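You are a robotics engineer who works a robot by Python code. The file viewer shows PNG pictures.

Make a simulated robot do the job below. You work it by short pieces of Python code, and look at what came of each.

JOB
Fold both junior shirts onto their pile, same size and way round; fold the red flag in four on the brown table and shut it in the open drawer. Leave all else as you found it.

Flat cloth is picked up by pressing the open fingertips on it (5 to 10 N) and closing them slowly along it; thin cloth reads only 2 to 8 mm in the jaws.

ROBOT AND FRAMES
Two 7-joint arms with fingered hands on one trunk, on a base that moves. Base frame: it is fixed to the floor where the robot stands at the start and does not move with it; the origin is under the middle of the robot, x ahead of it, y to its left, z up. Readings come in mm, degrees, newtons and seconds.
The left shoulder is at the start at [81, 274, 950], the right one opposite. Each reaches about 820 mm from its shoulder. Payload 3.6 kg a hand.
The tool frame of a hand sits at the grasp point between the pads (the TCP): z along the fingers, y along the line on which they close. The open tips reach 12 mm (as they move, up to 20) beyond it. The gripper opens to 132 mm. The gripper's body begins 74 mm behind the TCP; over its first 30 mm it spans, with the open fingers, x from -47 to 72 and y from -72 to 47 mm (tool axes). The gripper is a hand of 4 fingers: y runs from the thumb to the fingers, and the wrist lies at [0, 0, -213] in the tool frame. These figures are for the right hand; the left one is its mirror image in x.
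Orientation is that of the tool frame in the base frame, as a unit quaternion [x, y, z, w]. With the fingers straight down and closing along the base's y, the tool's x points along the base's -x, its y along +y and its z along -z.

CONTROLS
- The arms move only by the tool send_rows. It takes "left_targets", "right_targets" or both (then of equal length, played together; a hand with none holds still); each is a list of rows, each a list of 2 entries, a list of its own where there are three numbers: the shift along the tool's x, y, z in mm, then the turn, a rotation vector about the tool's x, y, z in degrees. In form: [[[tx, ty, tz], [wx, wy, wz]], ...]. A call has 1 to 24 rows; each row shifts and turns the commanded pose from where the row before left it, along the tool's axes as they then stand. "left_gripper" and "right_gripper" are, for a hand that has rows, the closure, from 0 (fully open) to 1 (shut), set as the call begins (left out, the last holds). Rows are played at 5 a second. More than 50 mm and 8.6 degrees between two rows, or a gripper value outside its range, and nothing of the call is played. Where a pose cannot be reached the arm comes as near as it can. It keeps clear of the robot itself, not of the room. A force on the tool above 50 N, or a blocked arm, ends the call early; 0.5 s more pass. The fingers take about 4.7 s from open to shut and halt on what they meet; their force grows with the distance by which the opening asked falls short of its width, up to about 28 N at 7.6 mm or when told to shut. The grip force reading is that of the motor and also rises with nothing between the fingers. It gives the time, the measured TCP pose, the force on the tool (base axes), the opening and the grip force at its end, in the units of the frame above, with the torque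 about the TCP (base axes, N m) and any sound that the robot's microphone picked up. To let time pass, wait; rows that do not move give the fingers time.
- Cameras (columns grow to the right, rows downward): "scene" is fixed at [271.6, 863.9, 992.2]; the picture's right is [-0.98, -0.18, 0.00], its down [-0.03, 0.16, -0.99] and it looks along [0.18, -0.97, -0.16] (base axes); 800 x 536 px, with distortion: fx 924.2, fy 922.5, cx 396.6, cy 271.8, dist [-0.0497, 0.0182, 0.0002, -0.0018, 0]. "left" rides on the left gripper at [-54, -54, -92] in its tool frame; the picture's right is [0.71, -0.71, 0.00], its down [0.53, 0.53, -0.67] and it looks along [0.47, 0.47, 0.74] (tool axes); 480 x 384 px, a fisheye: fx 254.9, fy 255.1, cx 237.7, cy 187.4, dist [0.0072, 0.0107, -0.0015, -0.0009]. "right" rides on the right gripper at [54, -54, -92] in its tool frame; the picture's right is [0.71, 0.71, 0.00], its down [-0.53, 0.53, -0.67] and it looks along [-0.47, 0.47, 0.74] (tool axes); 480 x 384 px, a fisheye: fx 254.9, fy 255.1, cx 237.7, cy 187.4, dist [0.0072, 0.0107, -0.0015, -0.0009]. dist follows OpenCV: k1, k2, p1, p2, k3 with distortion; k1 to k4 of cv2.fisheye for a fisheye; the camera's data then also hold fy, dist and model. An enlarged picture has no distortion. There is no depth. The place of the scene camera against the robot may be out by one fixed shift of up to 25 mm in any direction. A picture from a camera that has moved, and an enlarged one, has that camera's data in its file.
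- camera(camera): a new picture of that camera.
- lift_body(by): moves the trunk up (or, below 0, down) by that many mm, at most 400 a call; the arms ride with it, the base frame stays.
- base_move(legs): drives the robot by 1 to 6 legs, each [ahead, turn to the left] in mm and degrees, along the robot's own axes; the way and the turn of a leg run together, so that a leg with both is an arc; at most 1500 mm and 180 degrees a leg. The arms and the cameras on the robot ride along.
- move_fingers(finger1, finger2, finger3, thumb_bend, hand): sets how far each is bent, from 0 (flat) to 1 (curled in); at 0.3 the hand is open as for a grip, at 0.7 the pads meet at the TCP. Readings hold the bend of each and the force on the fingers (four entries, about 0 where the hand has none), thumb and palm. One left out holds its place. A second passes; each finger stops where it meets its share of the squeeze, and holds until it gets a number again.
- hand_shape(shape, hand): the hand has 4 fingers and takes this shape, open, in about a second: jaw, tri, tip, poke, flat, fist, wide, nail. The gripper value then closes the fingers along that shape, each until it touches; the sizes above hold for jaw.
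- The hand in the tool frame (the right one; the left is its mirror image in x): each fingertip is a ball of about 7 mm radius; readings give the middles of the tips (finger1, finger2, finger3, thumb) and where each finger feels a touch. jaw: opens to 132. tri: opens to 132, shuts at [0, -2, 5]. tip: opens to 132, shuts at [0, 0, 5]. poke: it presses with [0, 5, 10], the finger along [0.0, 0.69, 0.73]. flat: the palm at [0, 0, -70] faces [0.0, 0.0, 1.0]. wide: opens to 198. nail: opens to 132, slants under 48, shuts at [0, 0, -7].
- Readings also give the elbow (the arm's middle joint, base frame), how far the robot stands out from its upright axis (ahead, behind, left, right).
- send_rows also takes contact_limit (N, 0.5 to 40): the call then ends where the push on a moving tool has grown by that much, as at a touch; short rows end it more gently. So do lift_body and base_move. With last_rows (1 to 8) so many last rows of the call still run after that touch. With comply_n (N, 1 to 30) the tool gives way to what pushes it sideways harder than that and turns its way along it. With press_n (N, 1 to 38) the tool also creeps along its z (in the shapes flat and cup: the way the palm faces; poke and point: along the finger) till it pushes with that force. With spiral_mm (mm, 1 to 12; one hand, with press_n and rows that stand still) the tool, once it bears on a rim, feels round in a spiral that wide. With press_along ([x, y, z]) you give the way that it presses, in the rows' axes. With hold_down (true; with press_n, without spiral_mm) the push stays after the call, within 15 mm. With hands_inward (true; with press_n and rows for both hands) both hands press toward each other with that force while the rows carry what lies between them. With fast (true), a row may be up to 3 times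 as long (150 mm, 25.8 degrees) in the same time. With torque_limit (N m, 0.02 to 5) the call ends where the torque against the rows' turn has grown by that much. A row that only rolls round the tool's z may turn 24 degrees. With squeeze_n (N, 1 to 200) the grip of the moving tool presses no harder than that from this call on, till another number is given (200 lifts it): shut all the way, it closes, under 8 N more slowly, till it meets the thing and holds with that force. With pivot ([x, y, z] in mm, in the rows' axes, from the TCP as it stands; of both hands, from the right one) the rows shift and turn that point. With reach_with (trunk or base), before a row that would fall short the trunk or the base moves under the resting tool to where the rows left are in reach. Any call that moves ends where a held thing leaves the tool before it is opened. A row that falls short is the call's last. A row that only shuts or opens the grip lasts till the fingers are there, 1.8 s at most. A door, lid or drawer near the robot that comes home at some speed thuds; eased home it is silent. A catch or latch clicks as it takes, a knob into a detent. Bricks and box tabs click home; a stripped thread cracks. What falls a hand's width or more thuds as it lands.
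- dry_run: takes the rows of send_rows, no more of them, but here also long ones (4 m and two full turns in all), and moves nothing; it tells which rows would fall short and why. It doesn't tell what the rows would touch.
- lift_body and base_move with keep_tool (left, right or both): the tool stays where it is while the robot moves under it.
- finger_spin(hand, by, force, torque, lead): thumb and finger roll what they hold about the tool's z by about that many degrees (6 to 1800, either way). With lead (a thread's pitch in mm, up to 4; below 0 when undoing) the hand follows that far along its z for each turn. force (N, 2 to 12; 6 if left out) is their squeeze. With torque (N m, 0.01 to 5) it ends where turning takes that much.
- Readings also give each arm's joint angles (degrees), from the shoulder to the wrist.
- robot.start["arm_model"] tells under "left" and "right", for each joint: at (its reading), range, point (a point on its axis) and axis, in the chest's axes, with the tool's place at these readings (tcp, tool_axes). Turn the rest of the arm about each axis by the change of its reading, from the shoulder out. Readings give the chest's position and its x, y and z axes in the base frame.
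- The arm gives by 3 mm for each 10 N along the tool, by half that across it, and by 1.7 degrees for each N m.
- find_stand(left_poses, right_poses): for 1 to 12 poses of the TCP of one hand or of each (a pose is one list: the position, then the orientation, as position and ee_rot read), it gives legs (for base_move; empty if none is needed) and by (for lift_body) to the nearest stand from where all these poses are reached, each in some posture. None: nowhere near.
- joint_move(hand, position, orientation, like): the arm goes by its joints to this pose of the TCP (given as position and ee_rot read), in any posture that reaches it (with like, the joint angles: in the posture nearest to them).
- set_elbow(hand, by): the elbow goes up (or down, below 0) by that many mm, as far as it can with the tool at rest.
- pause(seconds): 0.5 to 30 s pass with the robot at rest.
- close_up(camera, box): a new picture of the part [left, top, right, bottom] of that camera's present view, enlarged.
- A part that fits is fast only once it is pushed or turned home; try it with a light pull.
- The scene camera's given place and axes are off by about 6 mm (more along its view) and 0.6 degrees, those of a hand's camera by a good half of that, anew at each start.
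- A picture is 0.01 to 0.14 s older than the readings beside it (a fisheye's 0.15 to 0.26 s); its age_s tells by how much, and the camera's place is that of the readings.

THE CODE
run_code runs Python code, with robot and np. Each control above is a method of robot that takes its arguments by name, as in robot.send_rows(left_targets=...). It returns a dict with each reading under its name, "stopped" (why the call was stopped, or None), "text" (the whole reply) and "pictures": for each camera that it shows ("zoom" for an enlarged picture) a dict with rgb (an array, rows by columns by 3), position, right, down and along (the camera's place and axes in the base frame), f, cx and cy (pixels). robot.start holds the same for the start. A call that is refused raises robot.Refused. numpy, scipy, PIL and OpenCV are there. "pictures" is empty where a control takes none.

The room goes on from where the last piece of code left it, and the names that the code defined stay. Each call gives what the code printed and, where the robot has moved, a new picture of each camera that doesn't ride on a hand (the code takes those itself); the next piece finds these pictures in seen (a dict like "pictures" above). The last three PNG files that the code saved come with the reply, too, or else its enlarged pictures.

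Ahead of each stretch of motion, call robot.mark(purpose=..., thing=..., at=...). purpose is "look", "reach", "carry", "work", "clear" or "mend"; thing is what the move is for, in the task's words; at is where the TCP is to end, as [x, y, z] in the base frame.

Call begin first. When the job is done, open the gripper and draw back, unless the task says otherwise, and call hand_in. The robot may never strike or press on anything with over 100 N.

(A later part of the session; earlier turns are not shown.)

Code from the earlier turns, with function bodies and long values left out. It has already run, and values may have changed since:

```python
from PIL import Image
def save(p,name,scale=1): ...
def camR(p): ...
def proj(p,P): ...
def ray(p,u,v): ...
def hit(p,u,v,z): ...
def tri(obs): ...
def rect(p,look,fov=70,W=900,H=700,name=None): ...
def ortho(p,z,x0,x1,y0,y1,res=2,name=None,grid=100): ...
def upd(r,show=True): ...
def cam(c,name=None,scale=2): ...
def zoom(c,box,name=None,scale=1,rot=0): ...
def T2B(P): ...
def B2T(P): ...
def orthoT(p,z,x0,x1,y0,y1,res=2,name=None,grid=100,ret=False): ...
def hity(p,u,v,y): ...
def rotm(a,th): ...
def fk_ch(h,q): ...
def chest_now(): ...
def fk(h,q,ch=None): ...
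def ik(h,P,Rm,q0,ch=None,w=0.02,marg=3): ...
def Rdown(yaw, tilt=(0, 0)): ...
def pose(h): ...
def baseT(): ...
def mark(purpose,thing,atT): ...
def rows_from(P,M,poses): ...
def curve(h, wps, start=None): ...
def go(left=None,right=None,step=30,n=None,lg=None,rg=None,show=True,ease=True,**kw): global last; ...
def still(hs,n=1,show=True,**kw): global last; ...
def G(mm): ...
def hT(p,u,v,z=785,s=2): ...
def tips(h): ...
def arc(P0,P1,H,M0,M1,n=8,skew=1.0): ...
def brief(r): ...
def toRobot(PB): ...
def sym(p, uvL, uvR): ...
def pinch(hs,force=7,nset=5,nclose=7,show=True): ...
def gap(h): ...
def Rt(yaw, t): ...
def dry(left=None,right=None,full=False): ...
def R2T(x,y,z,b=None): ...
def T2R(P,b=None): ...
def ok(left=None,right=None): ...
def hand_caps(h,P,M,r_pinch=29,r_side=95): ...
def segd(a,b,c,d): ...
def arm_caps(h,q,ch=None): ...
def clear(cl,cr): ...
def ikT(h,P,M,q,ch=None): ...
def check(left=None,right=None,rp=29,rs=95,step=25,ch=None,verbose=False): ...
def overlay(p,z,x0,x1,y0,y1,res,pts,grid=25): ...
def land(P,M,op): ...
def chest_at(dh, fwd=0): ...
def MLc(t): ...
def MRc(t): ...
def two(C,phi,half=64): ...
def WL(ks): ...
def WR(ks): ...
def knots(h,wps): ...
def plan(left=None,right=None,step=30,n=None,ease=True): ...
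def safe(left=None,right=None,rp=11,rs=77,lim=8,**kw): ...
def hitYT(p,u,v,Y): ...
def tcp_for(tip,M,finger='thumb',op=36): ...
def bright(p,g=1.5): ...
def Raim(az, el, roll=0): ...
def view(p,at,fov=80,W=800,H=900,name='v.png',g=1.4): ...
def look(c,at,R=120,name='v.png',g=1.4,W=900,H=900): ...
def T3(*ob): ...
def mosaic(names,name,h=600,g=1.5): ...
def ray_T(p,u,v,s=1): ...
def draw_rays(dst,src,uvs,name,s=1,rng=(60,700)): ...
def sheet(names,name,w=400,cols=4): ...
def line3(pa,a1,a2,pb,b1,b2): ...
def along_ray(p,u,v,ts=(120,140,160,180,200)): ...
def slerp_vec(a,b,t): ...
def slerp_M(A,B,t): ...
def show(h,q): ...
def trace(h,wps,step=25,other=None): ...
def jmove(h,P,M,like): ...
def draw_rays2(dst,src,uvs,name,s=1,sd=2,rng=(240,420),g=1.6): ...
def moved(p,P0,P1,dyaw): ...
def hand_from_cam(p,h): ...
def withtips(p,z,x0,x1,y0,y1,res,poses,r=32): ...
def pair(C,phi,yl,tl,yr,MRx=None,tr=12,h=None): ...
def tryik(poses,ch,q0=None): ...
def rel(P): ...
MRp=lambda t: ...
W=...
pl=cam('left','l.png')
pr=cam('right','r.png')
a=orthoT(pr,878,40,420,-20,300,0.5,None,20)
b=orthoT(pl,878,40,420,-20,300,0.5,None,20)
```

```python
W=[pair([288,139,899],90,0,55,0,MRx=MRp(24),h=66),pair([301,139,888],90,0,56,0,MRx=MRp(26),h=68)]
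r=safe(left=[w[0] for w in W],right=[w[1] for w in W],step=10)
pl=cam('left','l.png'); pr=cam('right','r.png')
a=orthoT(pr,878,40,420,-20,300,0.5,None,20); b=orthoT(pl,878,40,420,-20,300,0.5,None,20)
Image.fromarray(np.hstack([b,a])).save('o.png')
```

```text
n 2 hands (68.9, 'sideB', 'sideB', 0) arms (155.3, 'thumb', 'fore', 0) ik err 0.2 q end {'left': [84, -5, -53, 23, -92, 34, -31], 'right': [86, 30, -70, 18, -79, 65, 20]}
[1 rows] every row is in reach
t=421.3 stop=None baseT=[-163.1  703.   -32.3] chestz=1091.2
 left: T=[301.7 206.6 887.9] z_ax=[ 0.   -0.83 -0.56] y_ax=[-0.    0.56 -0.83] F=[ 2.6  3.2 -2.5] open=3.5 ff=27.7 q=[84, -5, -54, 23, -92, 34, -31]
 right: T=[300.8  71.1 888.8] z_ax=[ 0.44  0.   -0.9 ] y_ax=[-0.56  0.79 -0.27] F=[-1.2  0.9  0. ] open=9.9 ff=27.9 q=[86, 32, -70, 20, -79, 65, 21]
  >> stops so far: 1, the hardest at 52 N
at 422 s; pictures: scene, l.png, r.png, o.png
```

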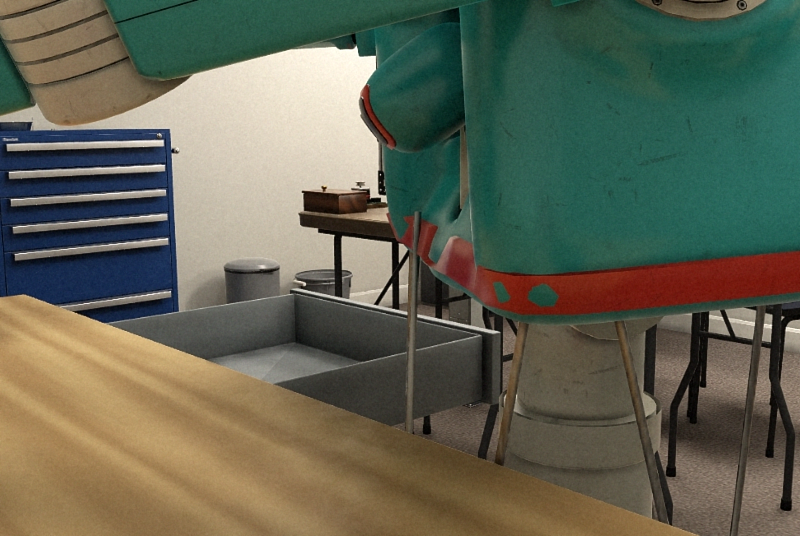

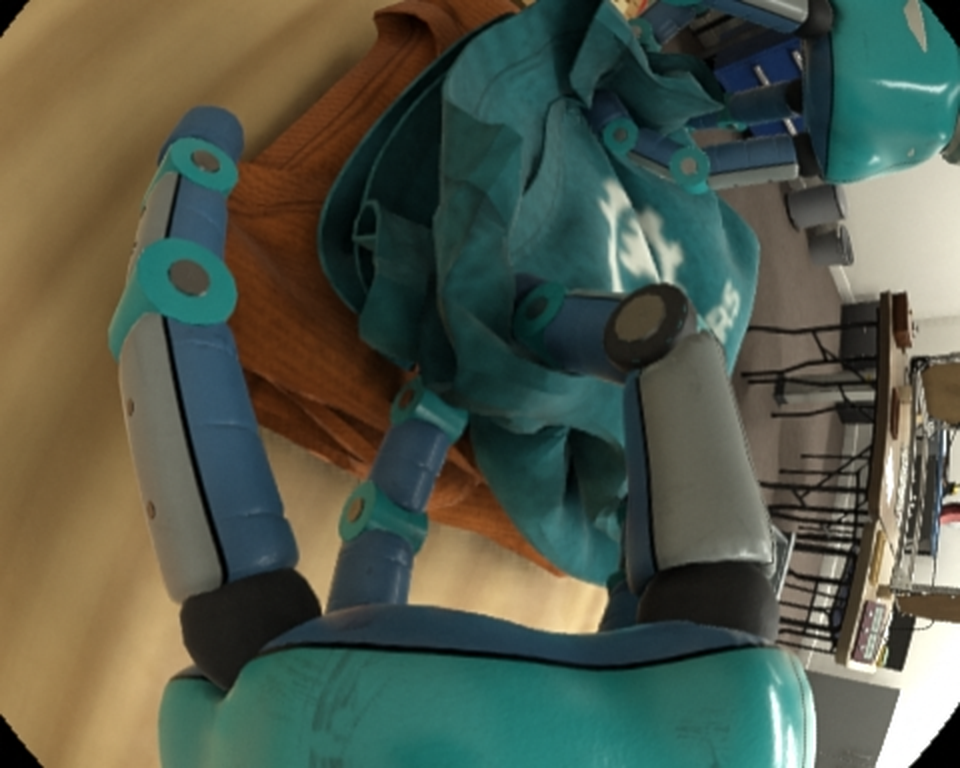

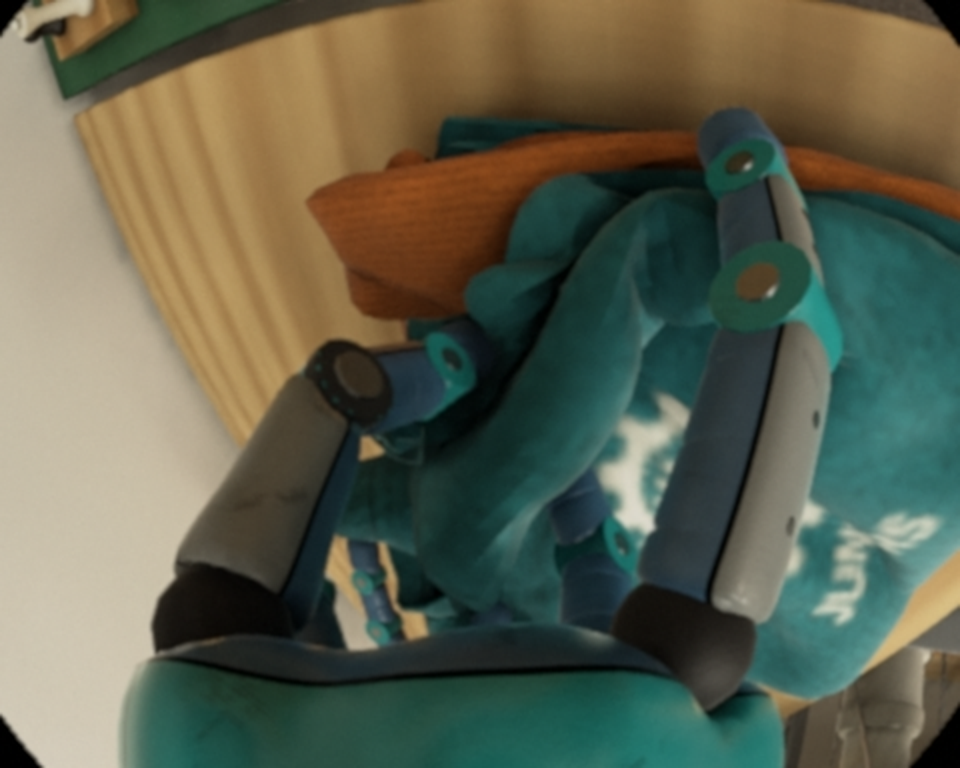

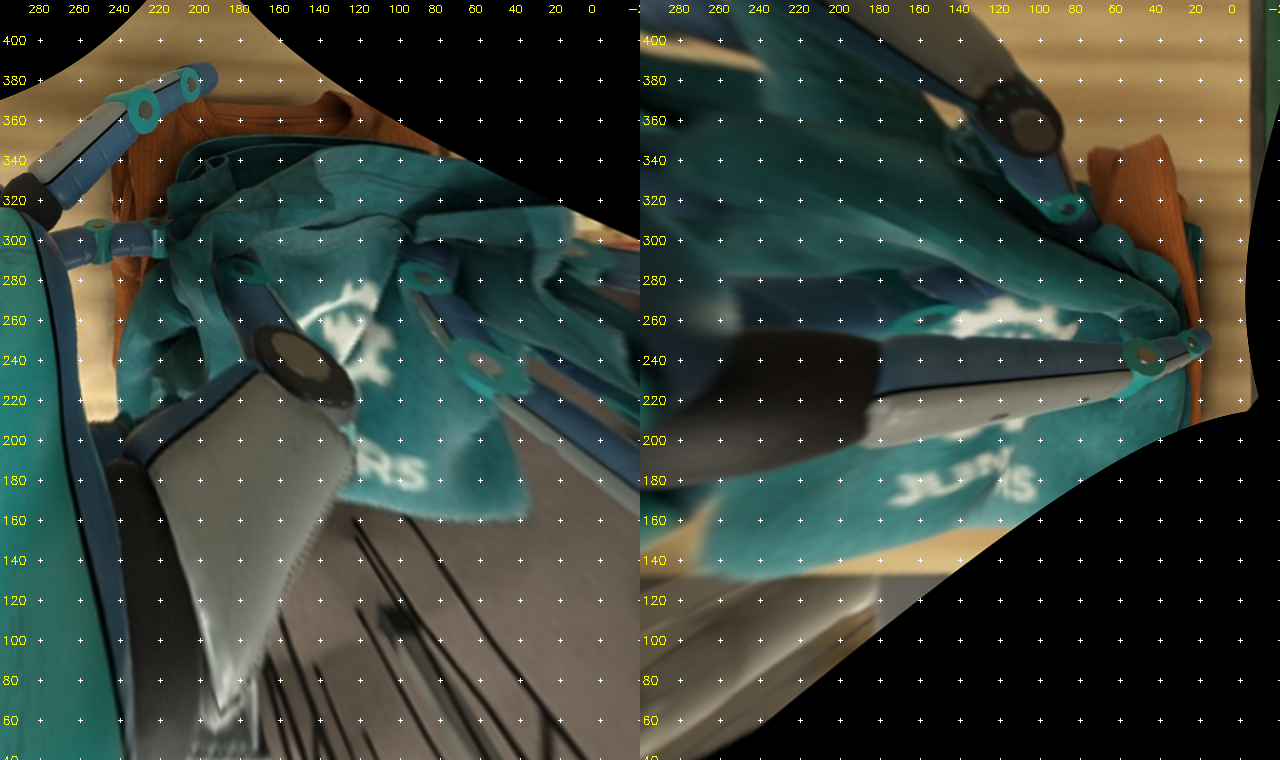

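```python
mark('clear','teal junior shirt',[280,140,980])
PL,ML=pose('left');PR,MR=pose('right')
L=[(PL+[0,12,11],ML)]; R=[(PR+[2,-14,11],Rdown(128,(27,0)))]
r=safe(left=L,right=R,n=8,lg=G(42),rg=G(42),ease=False)
pl=cam('left','l.png'); pr=cam('right','r.png')
```

```text
n 1 hands (98.2, 'sideB', 'sideB', 0) arms (174.7, 'thumb', 'fore', 0) ik err 3.3 q end {'left': [82, 2, -58, 36, -97, 34, -19], 'right': [87, 29, -69, 11, -78, 65, 16]}
[1 rows] right hand would fall short: row 1 (row 1: the arm is stretched; short by 10.0 mm and 1.0 degrees; the last pose is in reach with the trunk moved by -50.0 mm; with reach_with the robot looks for a place from which the rows are in reach)
NOT RUN
at 422 s; pictures: scene, l.png, r.png
```

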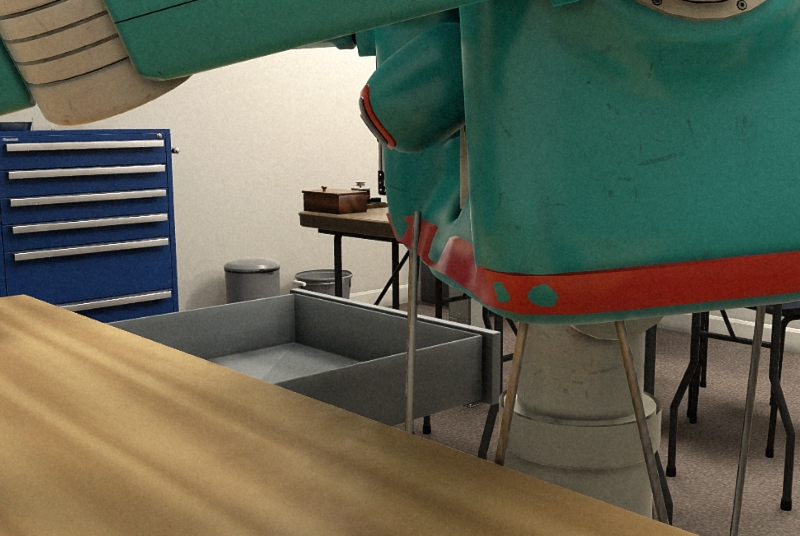

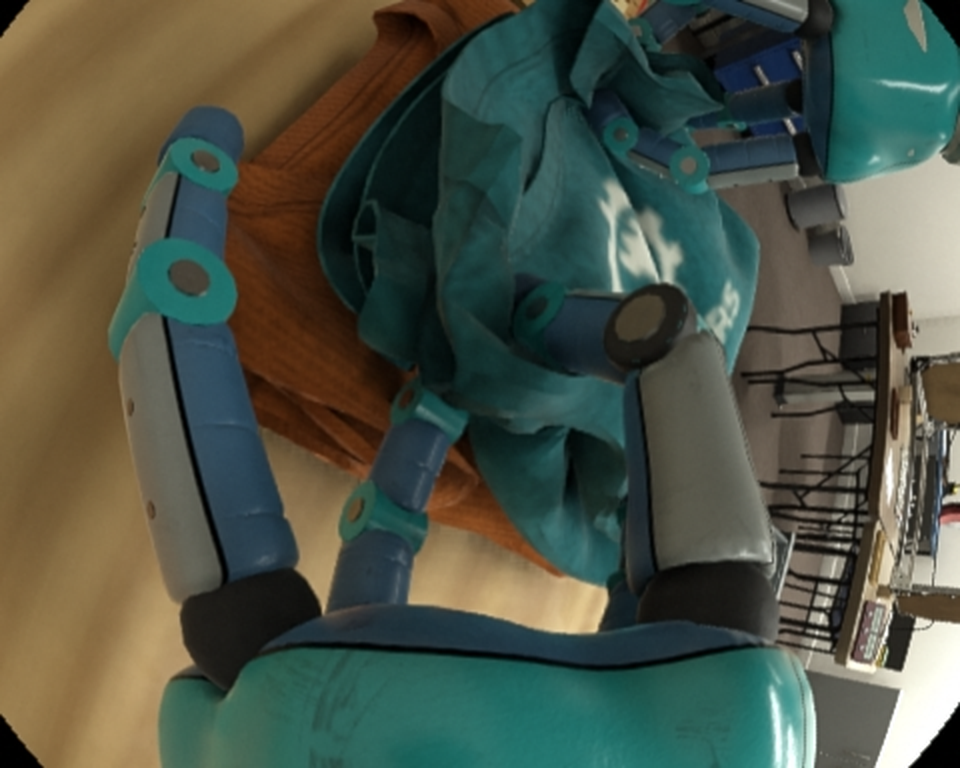

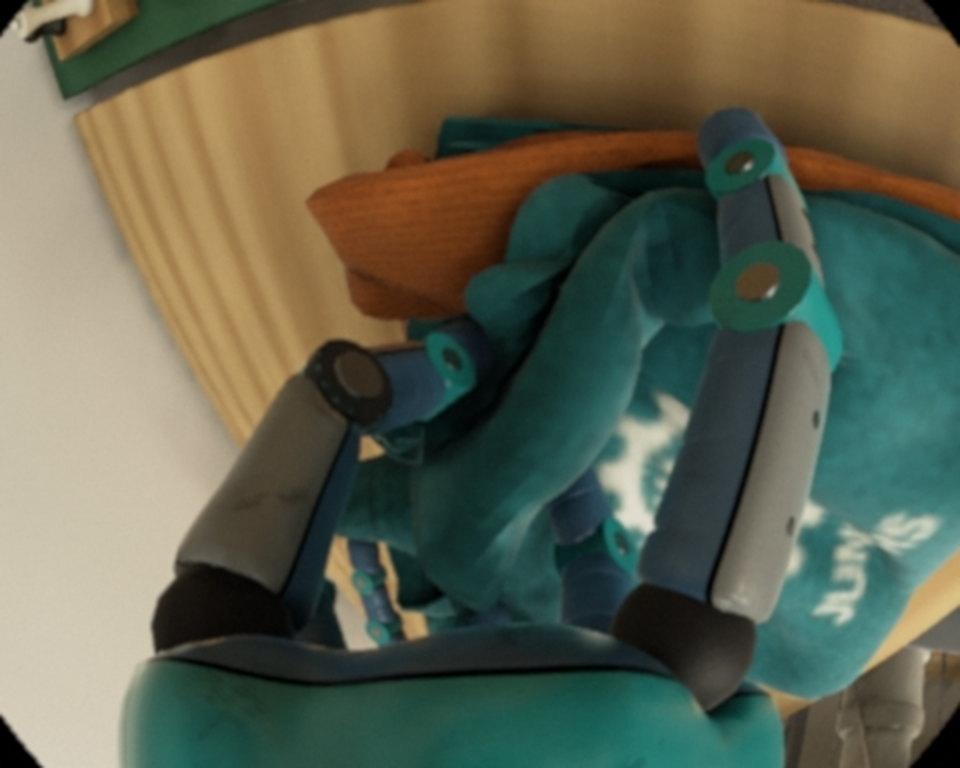

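```python
L=[(PL+[0,12,11],ML)]; R=[(PR+[1,-13,11],Rdown(128,(28,-5)))]
r=safe(left=L,right=R,n=8,lg=G(42),rg=G(42),ease=False)
pl=cam('left','l.png'); pr=cam('right','r.png')
```

```text
n 1 hands (95.3, 'thumb', 'sideB', 0) arms (164.5, 'thumb', 'fore', 0) ik err 0.1 q end {'left': [82, 2, -58, 36, -97, 34, -19], 'right': [85, 36, -72, 30, -83, 60, 28]}
[1 rows] every row is in reach
t=423.7 stop=None baseT=[-163.1  703.   -32.3] chestz=1091.2
 left: T=[302.2 219.5 898.6] z_ax=[ 0.   -0.83 -0.56] y_ax=[ 0.    0.56 -0.83] F=[ 2.8  3.5 -2.5] open=42.9 ff=0.0 q=[82, 2, -58, 38, -98, 34, -18]
 right: T=[301.5  57.8 898.9] z_ax=[ 0.48 -0.08 -0.88] y_ax=[-0.52  0.78 -0.36] F=[-0.9  0.2 -0.4] open=42.3 ff=0.0 q=[85, 38, -73, 33, -84, 59, 30]
  >> stops so far: 1, the hardest at 52 N
at 424 s; pictures: scene, l.png, r.png
```

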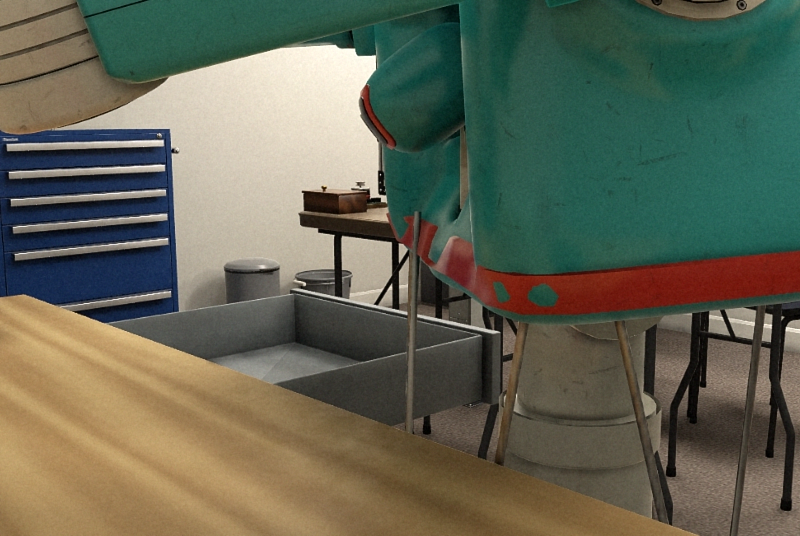

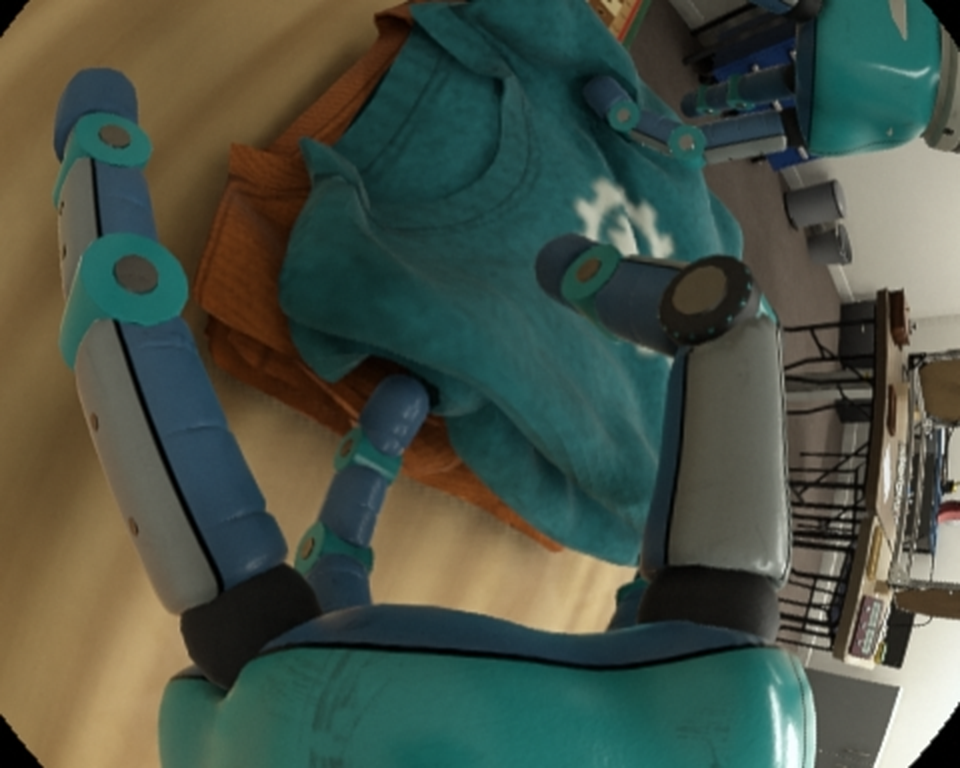

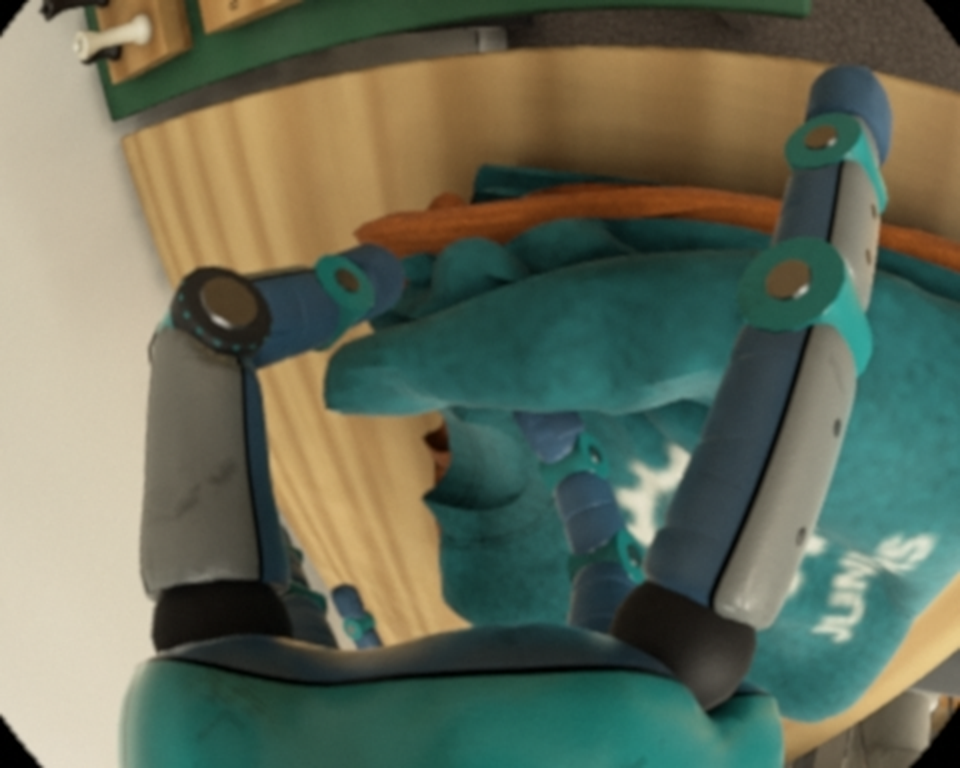

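```python
PL,ML=pose('left');PR,MR=pose('right')
L=[(PL+[0,22,10],ML),(np.array([285,310,1000.]),Rt(90,-42))]
R=[(PR+[-3,-7,26],MR),(np.array([250,80,1015.]),Rdown(128,(18,-3)))]
r=safe(left=L,right=R,step=20)
pl=cam('left','l.png'); pr=cam('right','r.png')
a=orthoT(pr,882,40,420,-20,300,0.5,None,20); b=orthoT(pl,882,40,420,-20,300,0.5,None,20)
Image.fromarray(np.hstack([b,a])).save('o.png')
```

```text
n 5 hands (122.1, 'thumb', 'sideB', 0) arms (192.1, 'thumb', 'fore', 0) ik err 0.0 q end {'left': [90, 22, -61, 70, -101, 59, 8], 'right': [96, 46, -74, 42, -82, 81, 37]}
[4 rows] every row is in reach
t=425.9 stop=None baseT=[-163.1  703.   -32.3] chestz=1091.3
 left: T=[ 284.7  309.7 1000.3] z_ax=[-0.01 -0.67 -0.74] y_ax=[-0.    0.74 -0.67] F=[ 2.3  3.1 -2. ] open=42.9 ff=0.1 q=[91, 22, -62, 70, -100, 58, 8]
 right: T=[ 250.1   80.4 1015.8] z_ax=[ 0.31 -0.06 -0.95] y_ax=[-0.58  0.78 -0.23] F=[-0.8  0.1  0.2] open=42.3 ff=0.1 q=[96, 46, -74, 43, -83, 81, 37]
  >> stops so far: 1, the hardest at 52 N
at 426 s; pictures: scene, l.png, r.png, o.png
```

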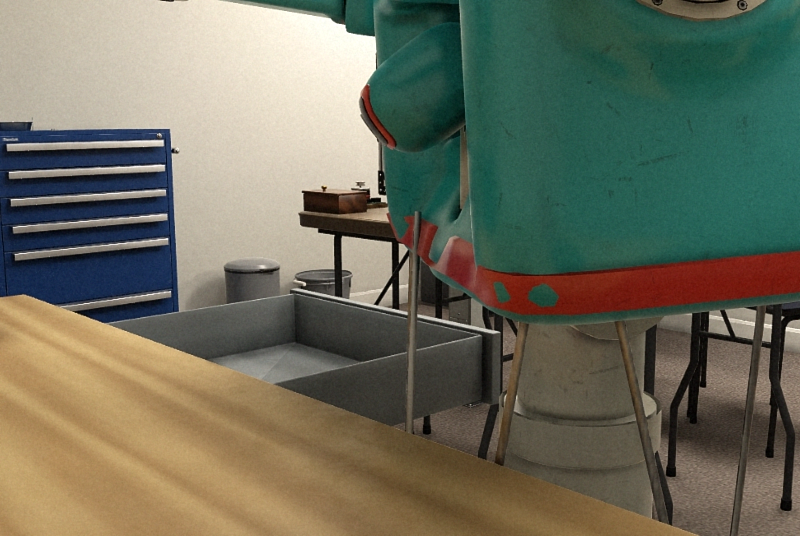

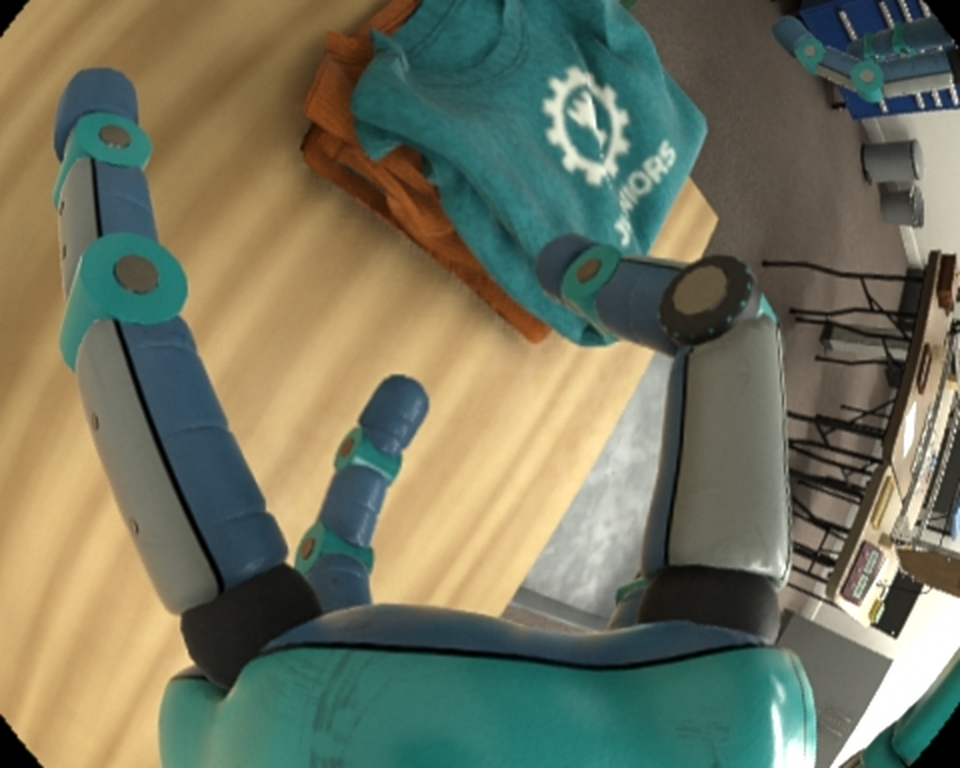

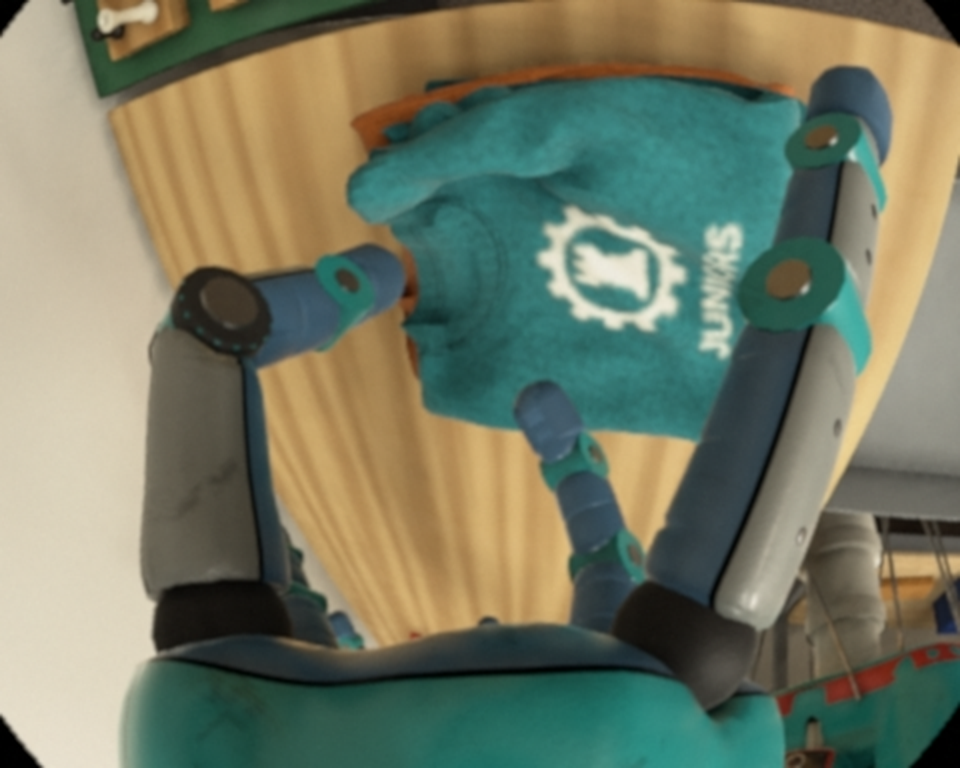

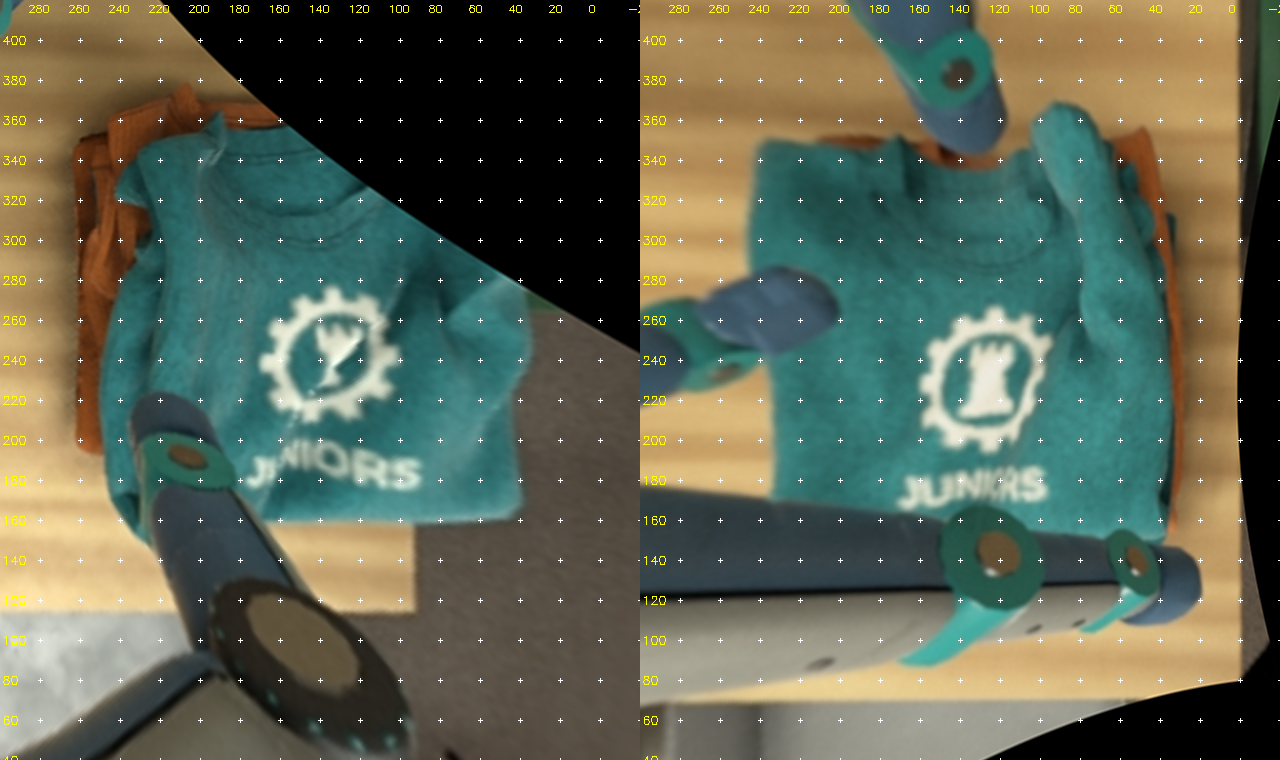

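```python
look('right',[300,90,890],130,'a.png',1.3); look('left',[270,120,885],150,'b.png',1.3)
```

```text
at 426 s; pictures: a.png, b.png
```

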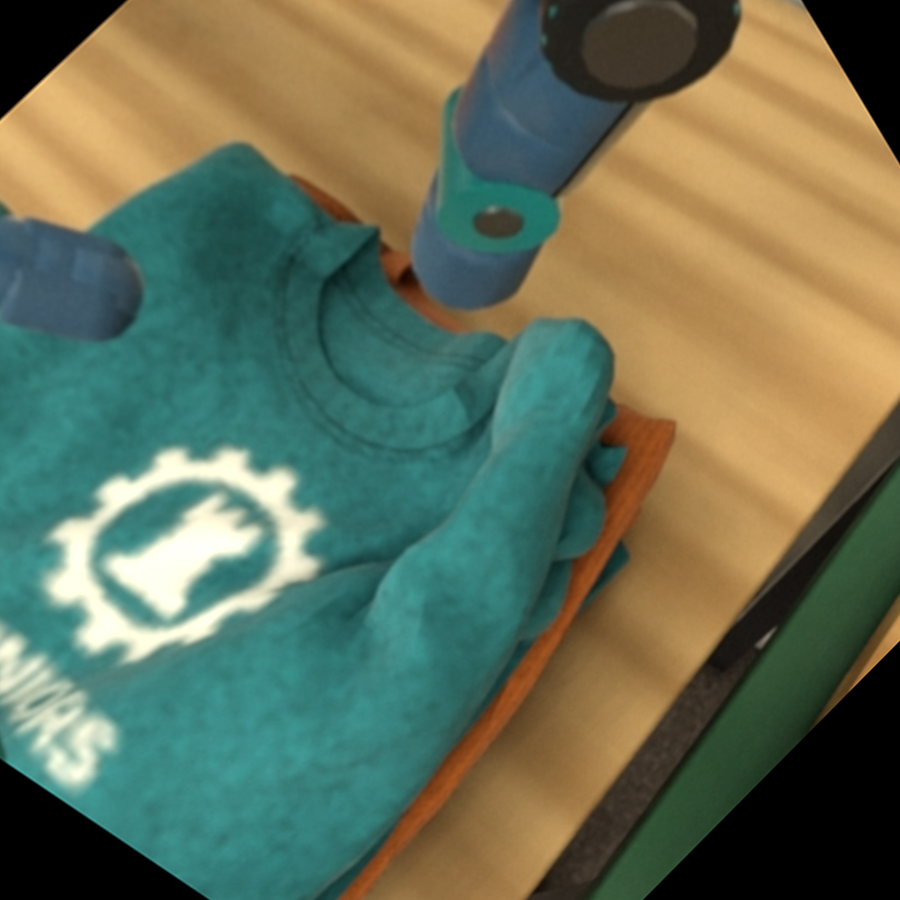

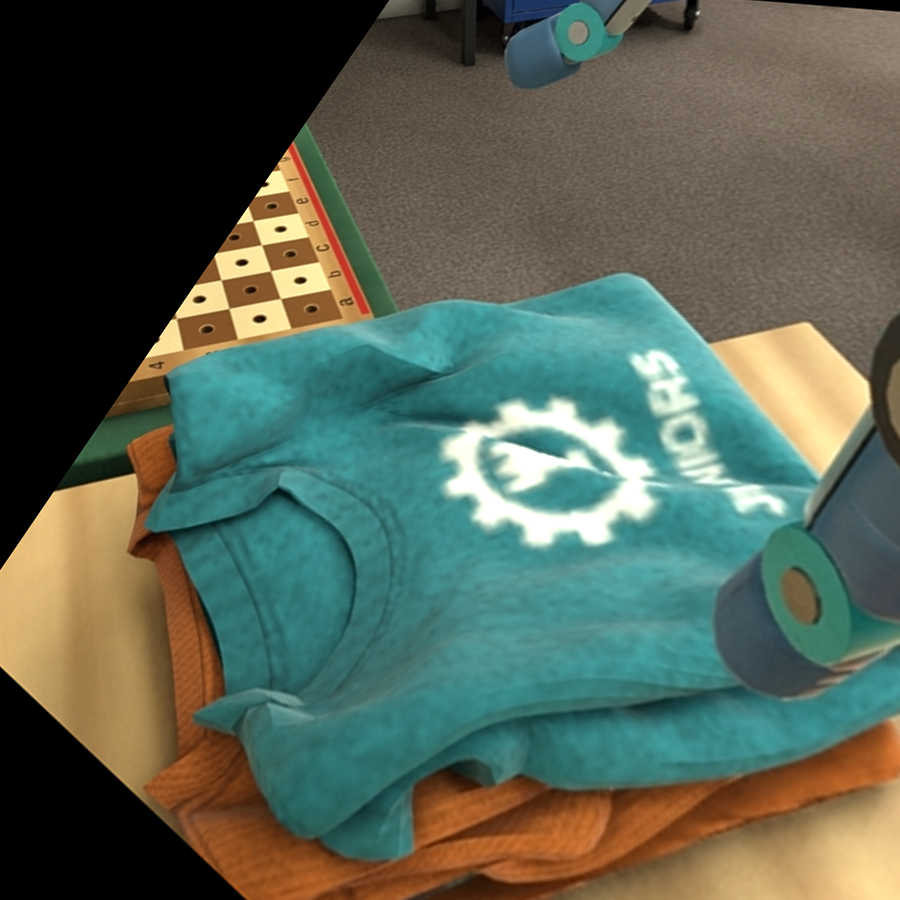

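```python
va=look('right',[300,90,890],130,'a.png',1.3); vb=look('left',[270,120,885],150,'b.png',1.3)
print(type(va))
print('corner',T3((va,565,322,1),(vb,170,375,1)))
print('kink',T3((va,372,612,1),(vb,440,372,1)))
print('collar R',T3((va,462,392,1),(vb,283,482,1)))
print('collar tip L',T3((va,378,228,1),(vb,196,718,1)))
print('shoulder L',T3((va,238,143,1),(vb,312,836,1)))
print('S',T3((va,85,770,1),(vb,655,358,1)))
print('gear top',T3((va,283,478,1),(vb,447,487,1)))
print('orange far R',T3((va,675,423,1),(vb,128,443,1)))
```

```text
<class 'dict'>
corner (array([349.4,  85.8, 909.5]), array([3.7, 3.7]))
kink (array([255.5,  74.9, 878.9]), array([3.3, 3.3]))
collar R (array([324.9, 107. , 874.7]), array([0.2, 0.2]))
collar tip L (array([363.9, 182.2, 866.5]), array([1.5, 1.5]))
shoulder L (array([342.6, 233.5, 888.4]), array([1.3, 1.3]))
S (array([178.7,  97.2, 884.3]), array([3.2, 3.2]))
gear top (array([269.2, 126.5, 873. ]), array([3.9, 3.9]))
orange far R (array([374.3,  52.1, 856.8]), array([1.5, 1.5]))
at 426 s; pictures: a.png, b.png
```

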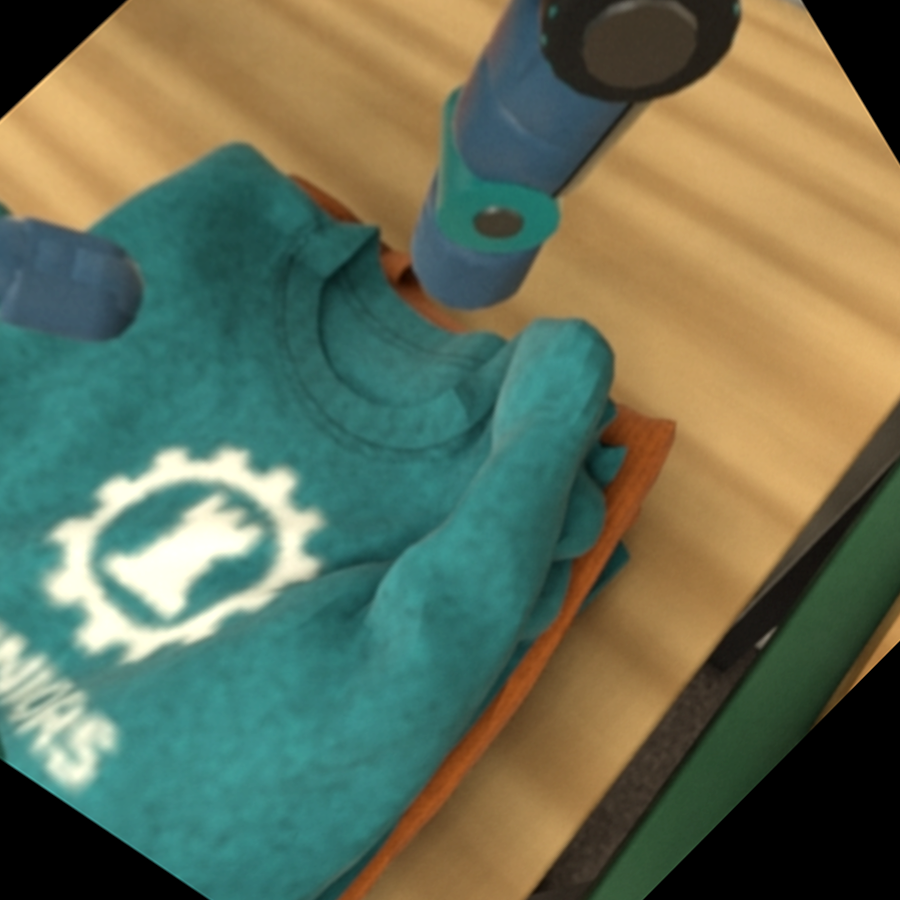

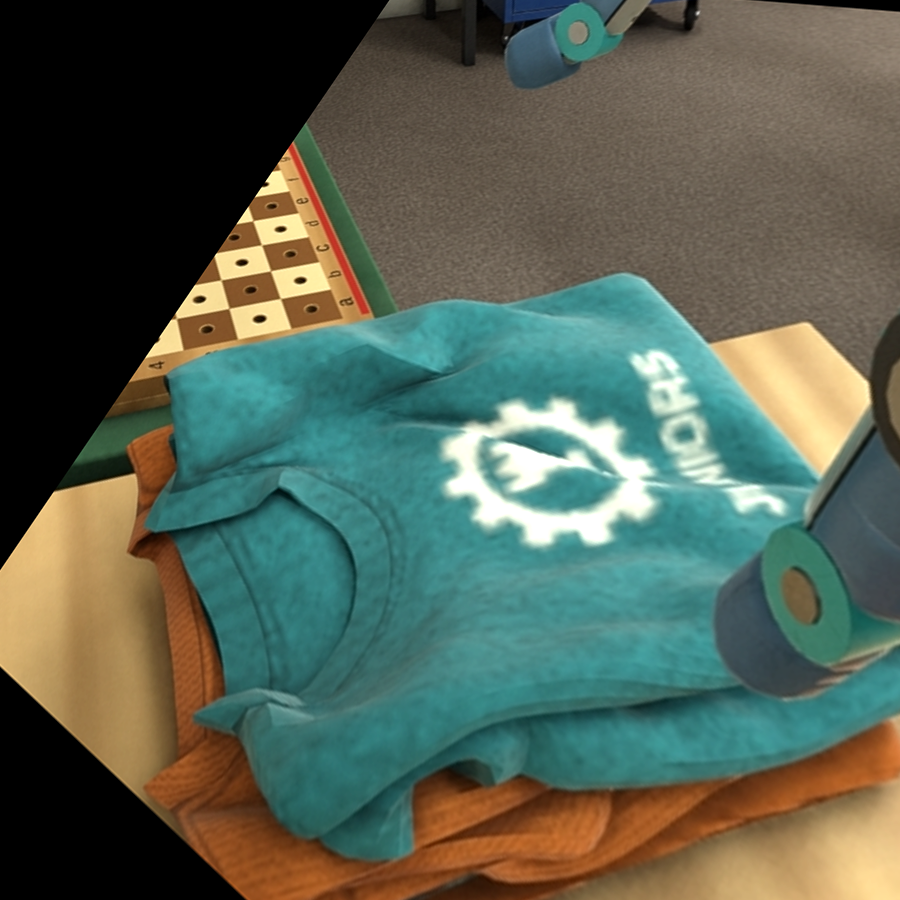

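```python
mark('work','teal junior shirt',[330,60,890])
Ms=Rdown(172,(42,-2))
R=[(np.array([315,120,935.]),Rdown(165,(36,-2))),(np.array([330,118,901.]),Ms),(np.array([331,92,895.]),Ms),(np.array([331,60,889.]),Ms)]
check(right=R,rp=11,rs=77); dry(right=R)
r=safe(right=R[:2],step=18,rg=G(4))
pl=cam('left','l.png'); vb=look('left',[270,120,885],150,'b.png',1.3)
```

```text
n 13 hands (95.9, 'thumb', 'sideB', 6) arms (140.2, 'sideA', 'fore', 9) ik err 0.0 q end {'left': [91, 22, -62, 70, -100, 58, 8], 'right': [79, 37, -64, 32, -81, 48, -22]}
[9 rows] every row is in reach
n 9 hands (95.7, 'thumb', 'sideB', 5) arms (140.2, 'sideA', 'fore', 8) ik err 0.0 q end {'left': [91, 22, -62, 70, -100, 58, 8], 'right': [79, 45, -70, 57, -90, 44, 2]}
[7 rows] every row is in reach
t=429.1 stop=None baseT=[-163.1  703.   -32.3] chestz=1091.3
 left: T=[ 284.7  309.6 1000.2] z_ax=[-0.01 -0.67 -0.74] y_ax=[-0.    0.74 -0.67] F=[ 2.1  3.1 -1.8] open=42.9 ff=0.0 q=[91, 22, -62, 70, -100, 58, 8]
 right: T=[329.7 118.4 900.6] z_ax=[ 0.67 -0.03 -0.75] y_ax=[-0.74  0.13 -0.66] F=[-1.  -0.  -0.2] open=4.3 ff=0.0 q=[79, 45, -70, 57, -90, 44, 3]
  >> stops so far: 1, the hardest at 52 N
at 429 s; pictures: scene, l.png, b.png
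```

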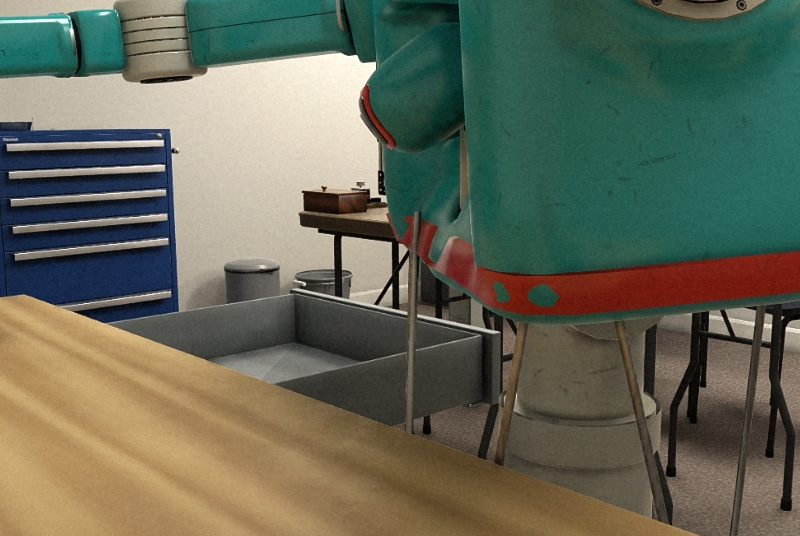

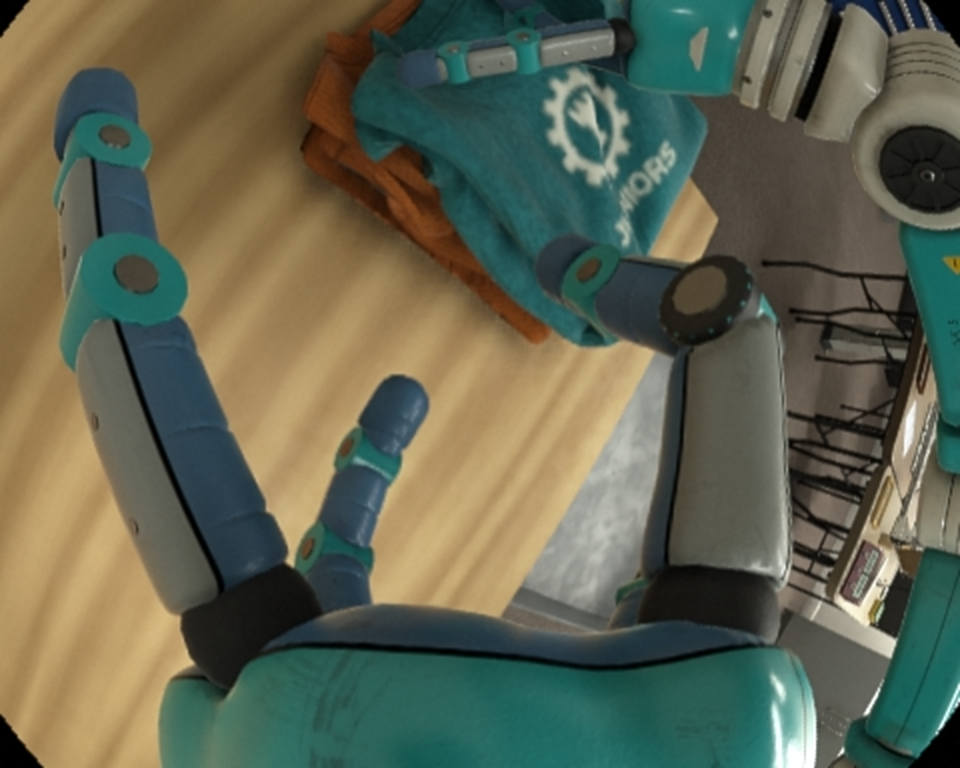

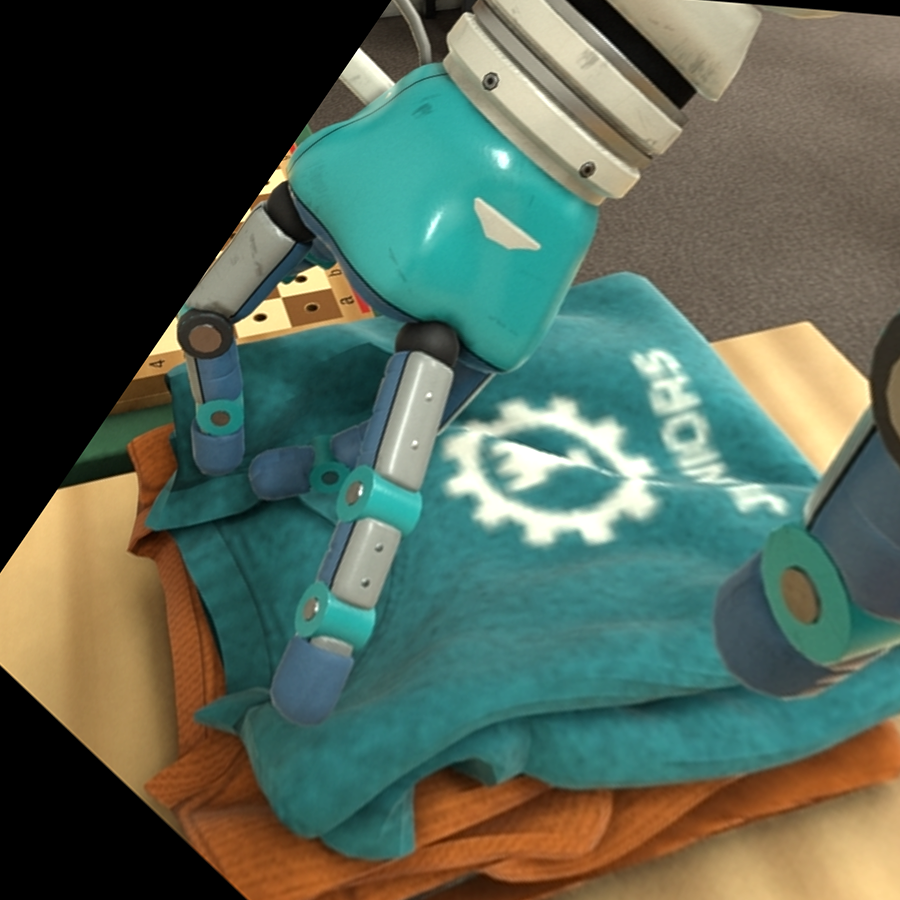

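```python
R=[(np.array([332,92,897.]),Ms),(np.array([334,58,890.]),Ms)]
r=go(right=R,n=7,ease=False)
vb=look('left',[270,120,885],150,'b.png',1.3); pr=cam('right','r.png')
```

```text
t=430.8 stop=None baseT=[-163.1  703.   -32.3] chestz=1091.3
 left: T=[ 284.6  309.5 1000.2] z_ax=[-0.   -0.67 -0.74] y_ax=[-0.    0.74 -0.67] F=[ 2.1  3.1 -1.9] open=42.9 ff=0.1 q=[91, 22, -62, 70, -100, 58, 8]
 right: T=[334.4  57.3 889.7] z_ax=[ 0.67 -0.03 -0.74] y_ax=[-0.73  0.12 -0.67] F=[-0.9  0.3  0. ] open=4.3 ff=0.1 q=[79, 36, -63, 30, -80, 48, -24]
  >> stops so far: 1, the hardest at 52 N
at 431 s; pictures: scene, b.png, r.png
```

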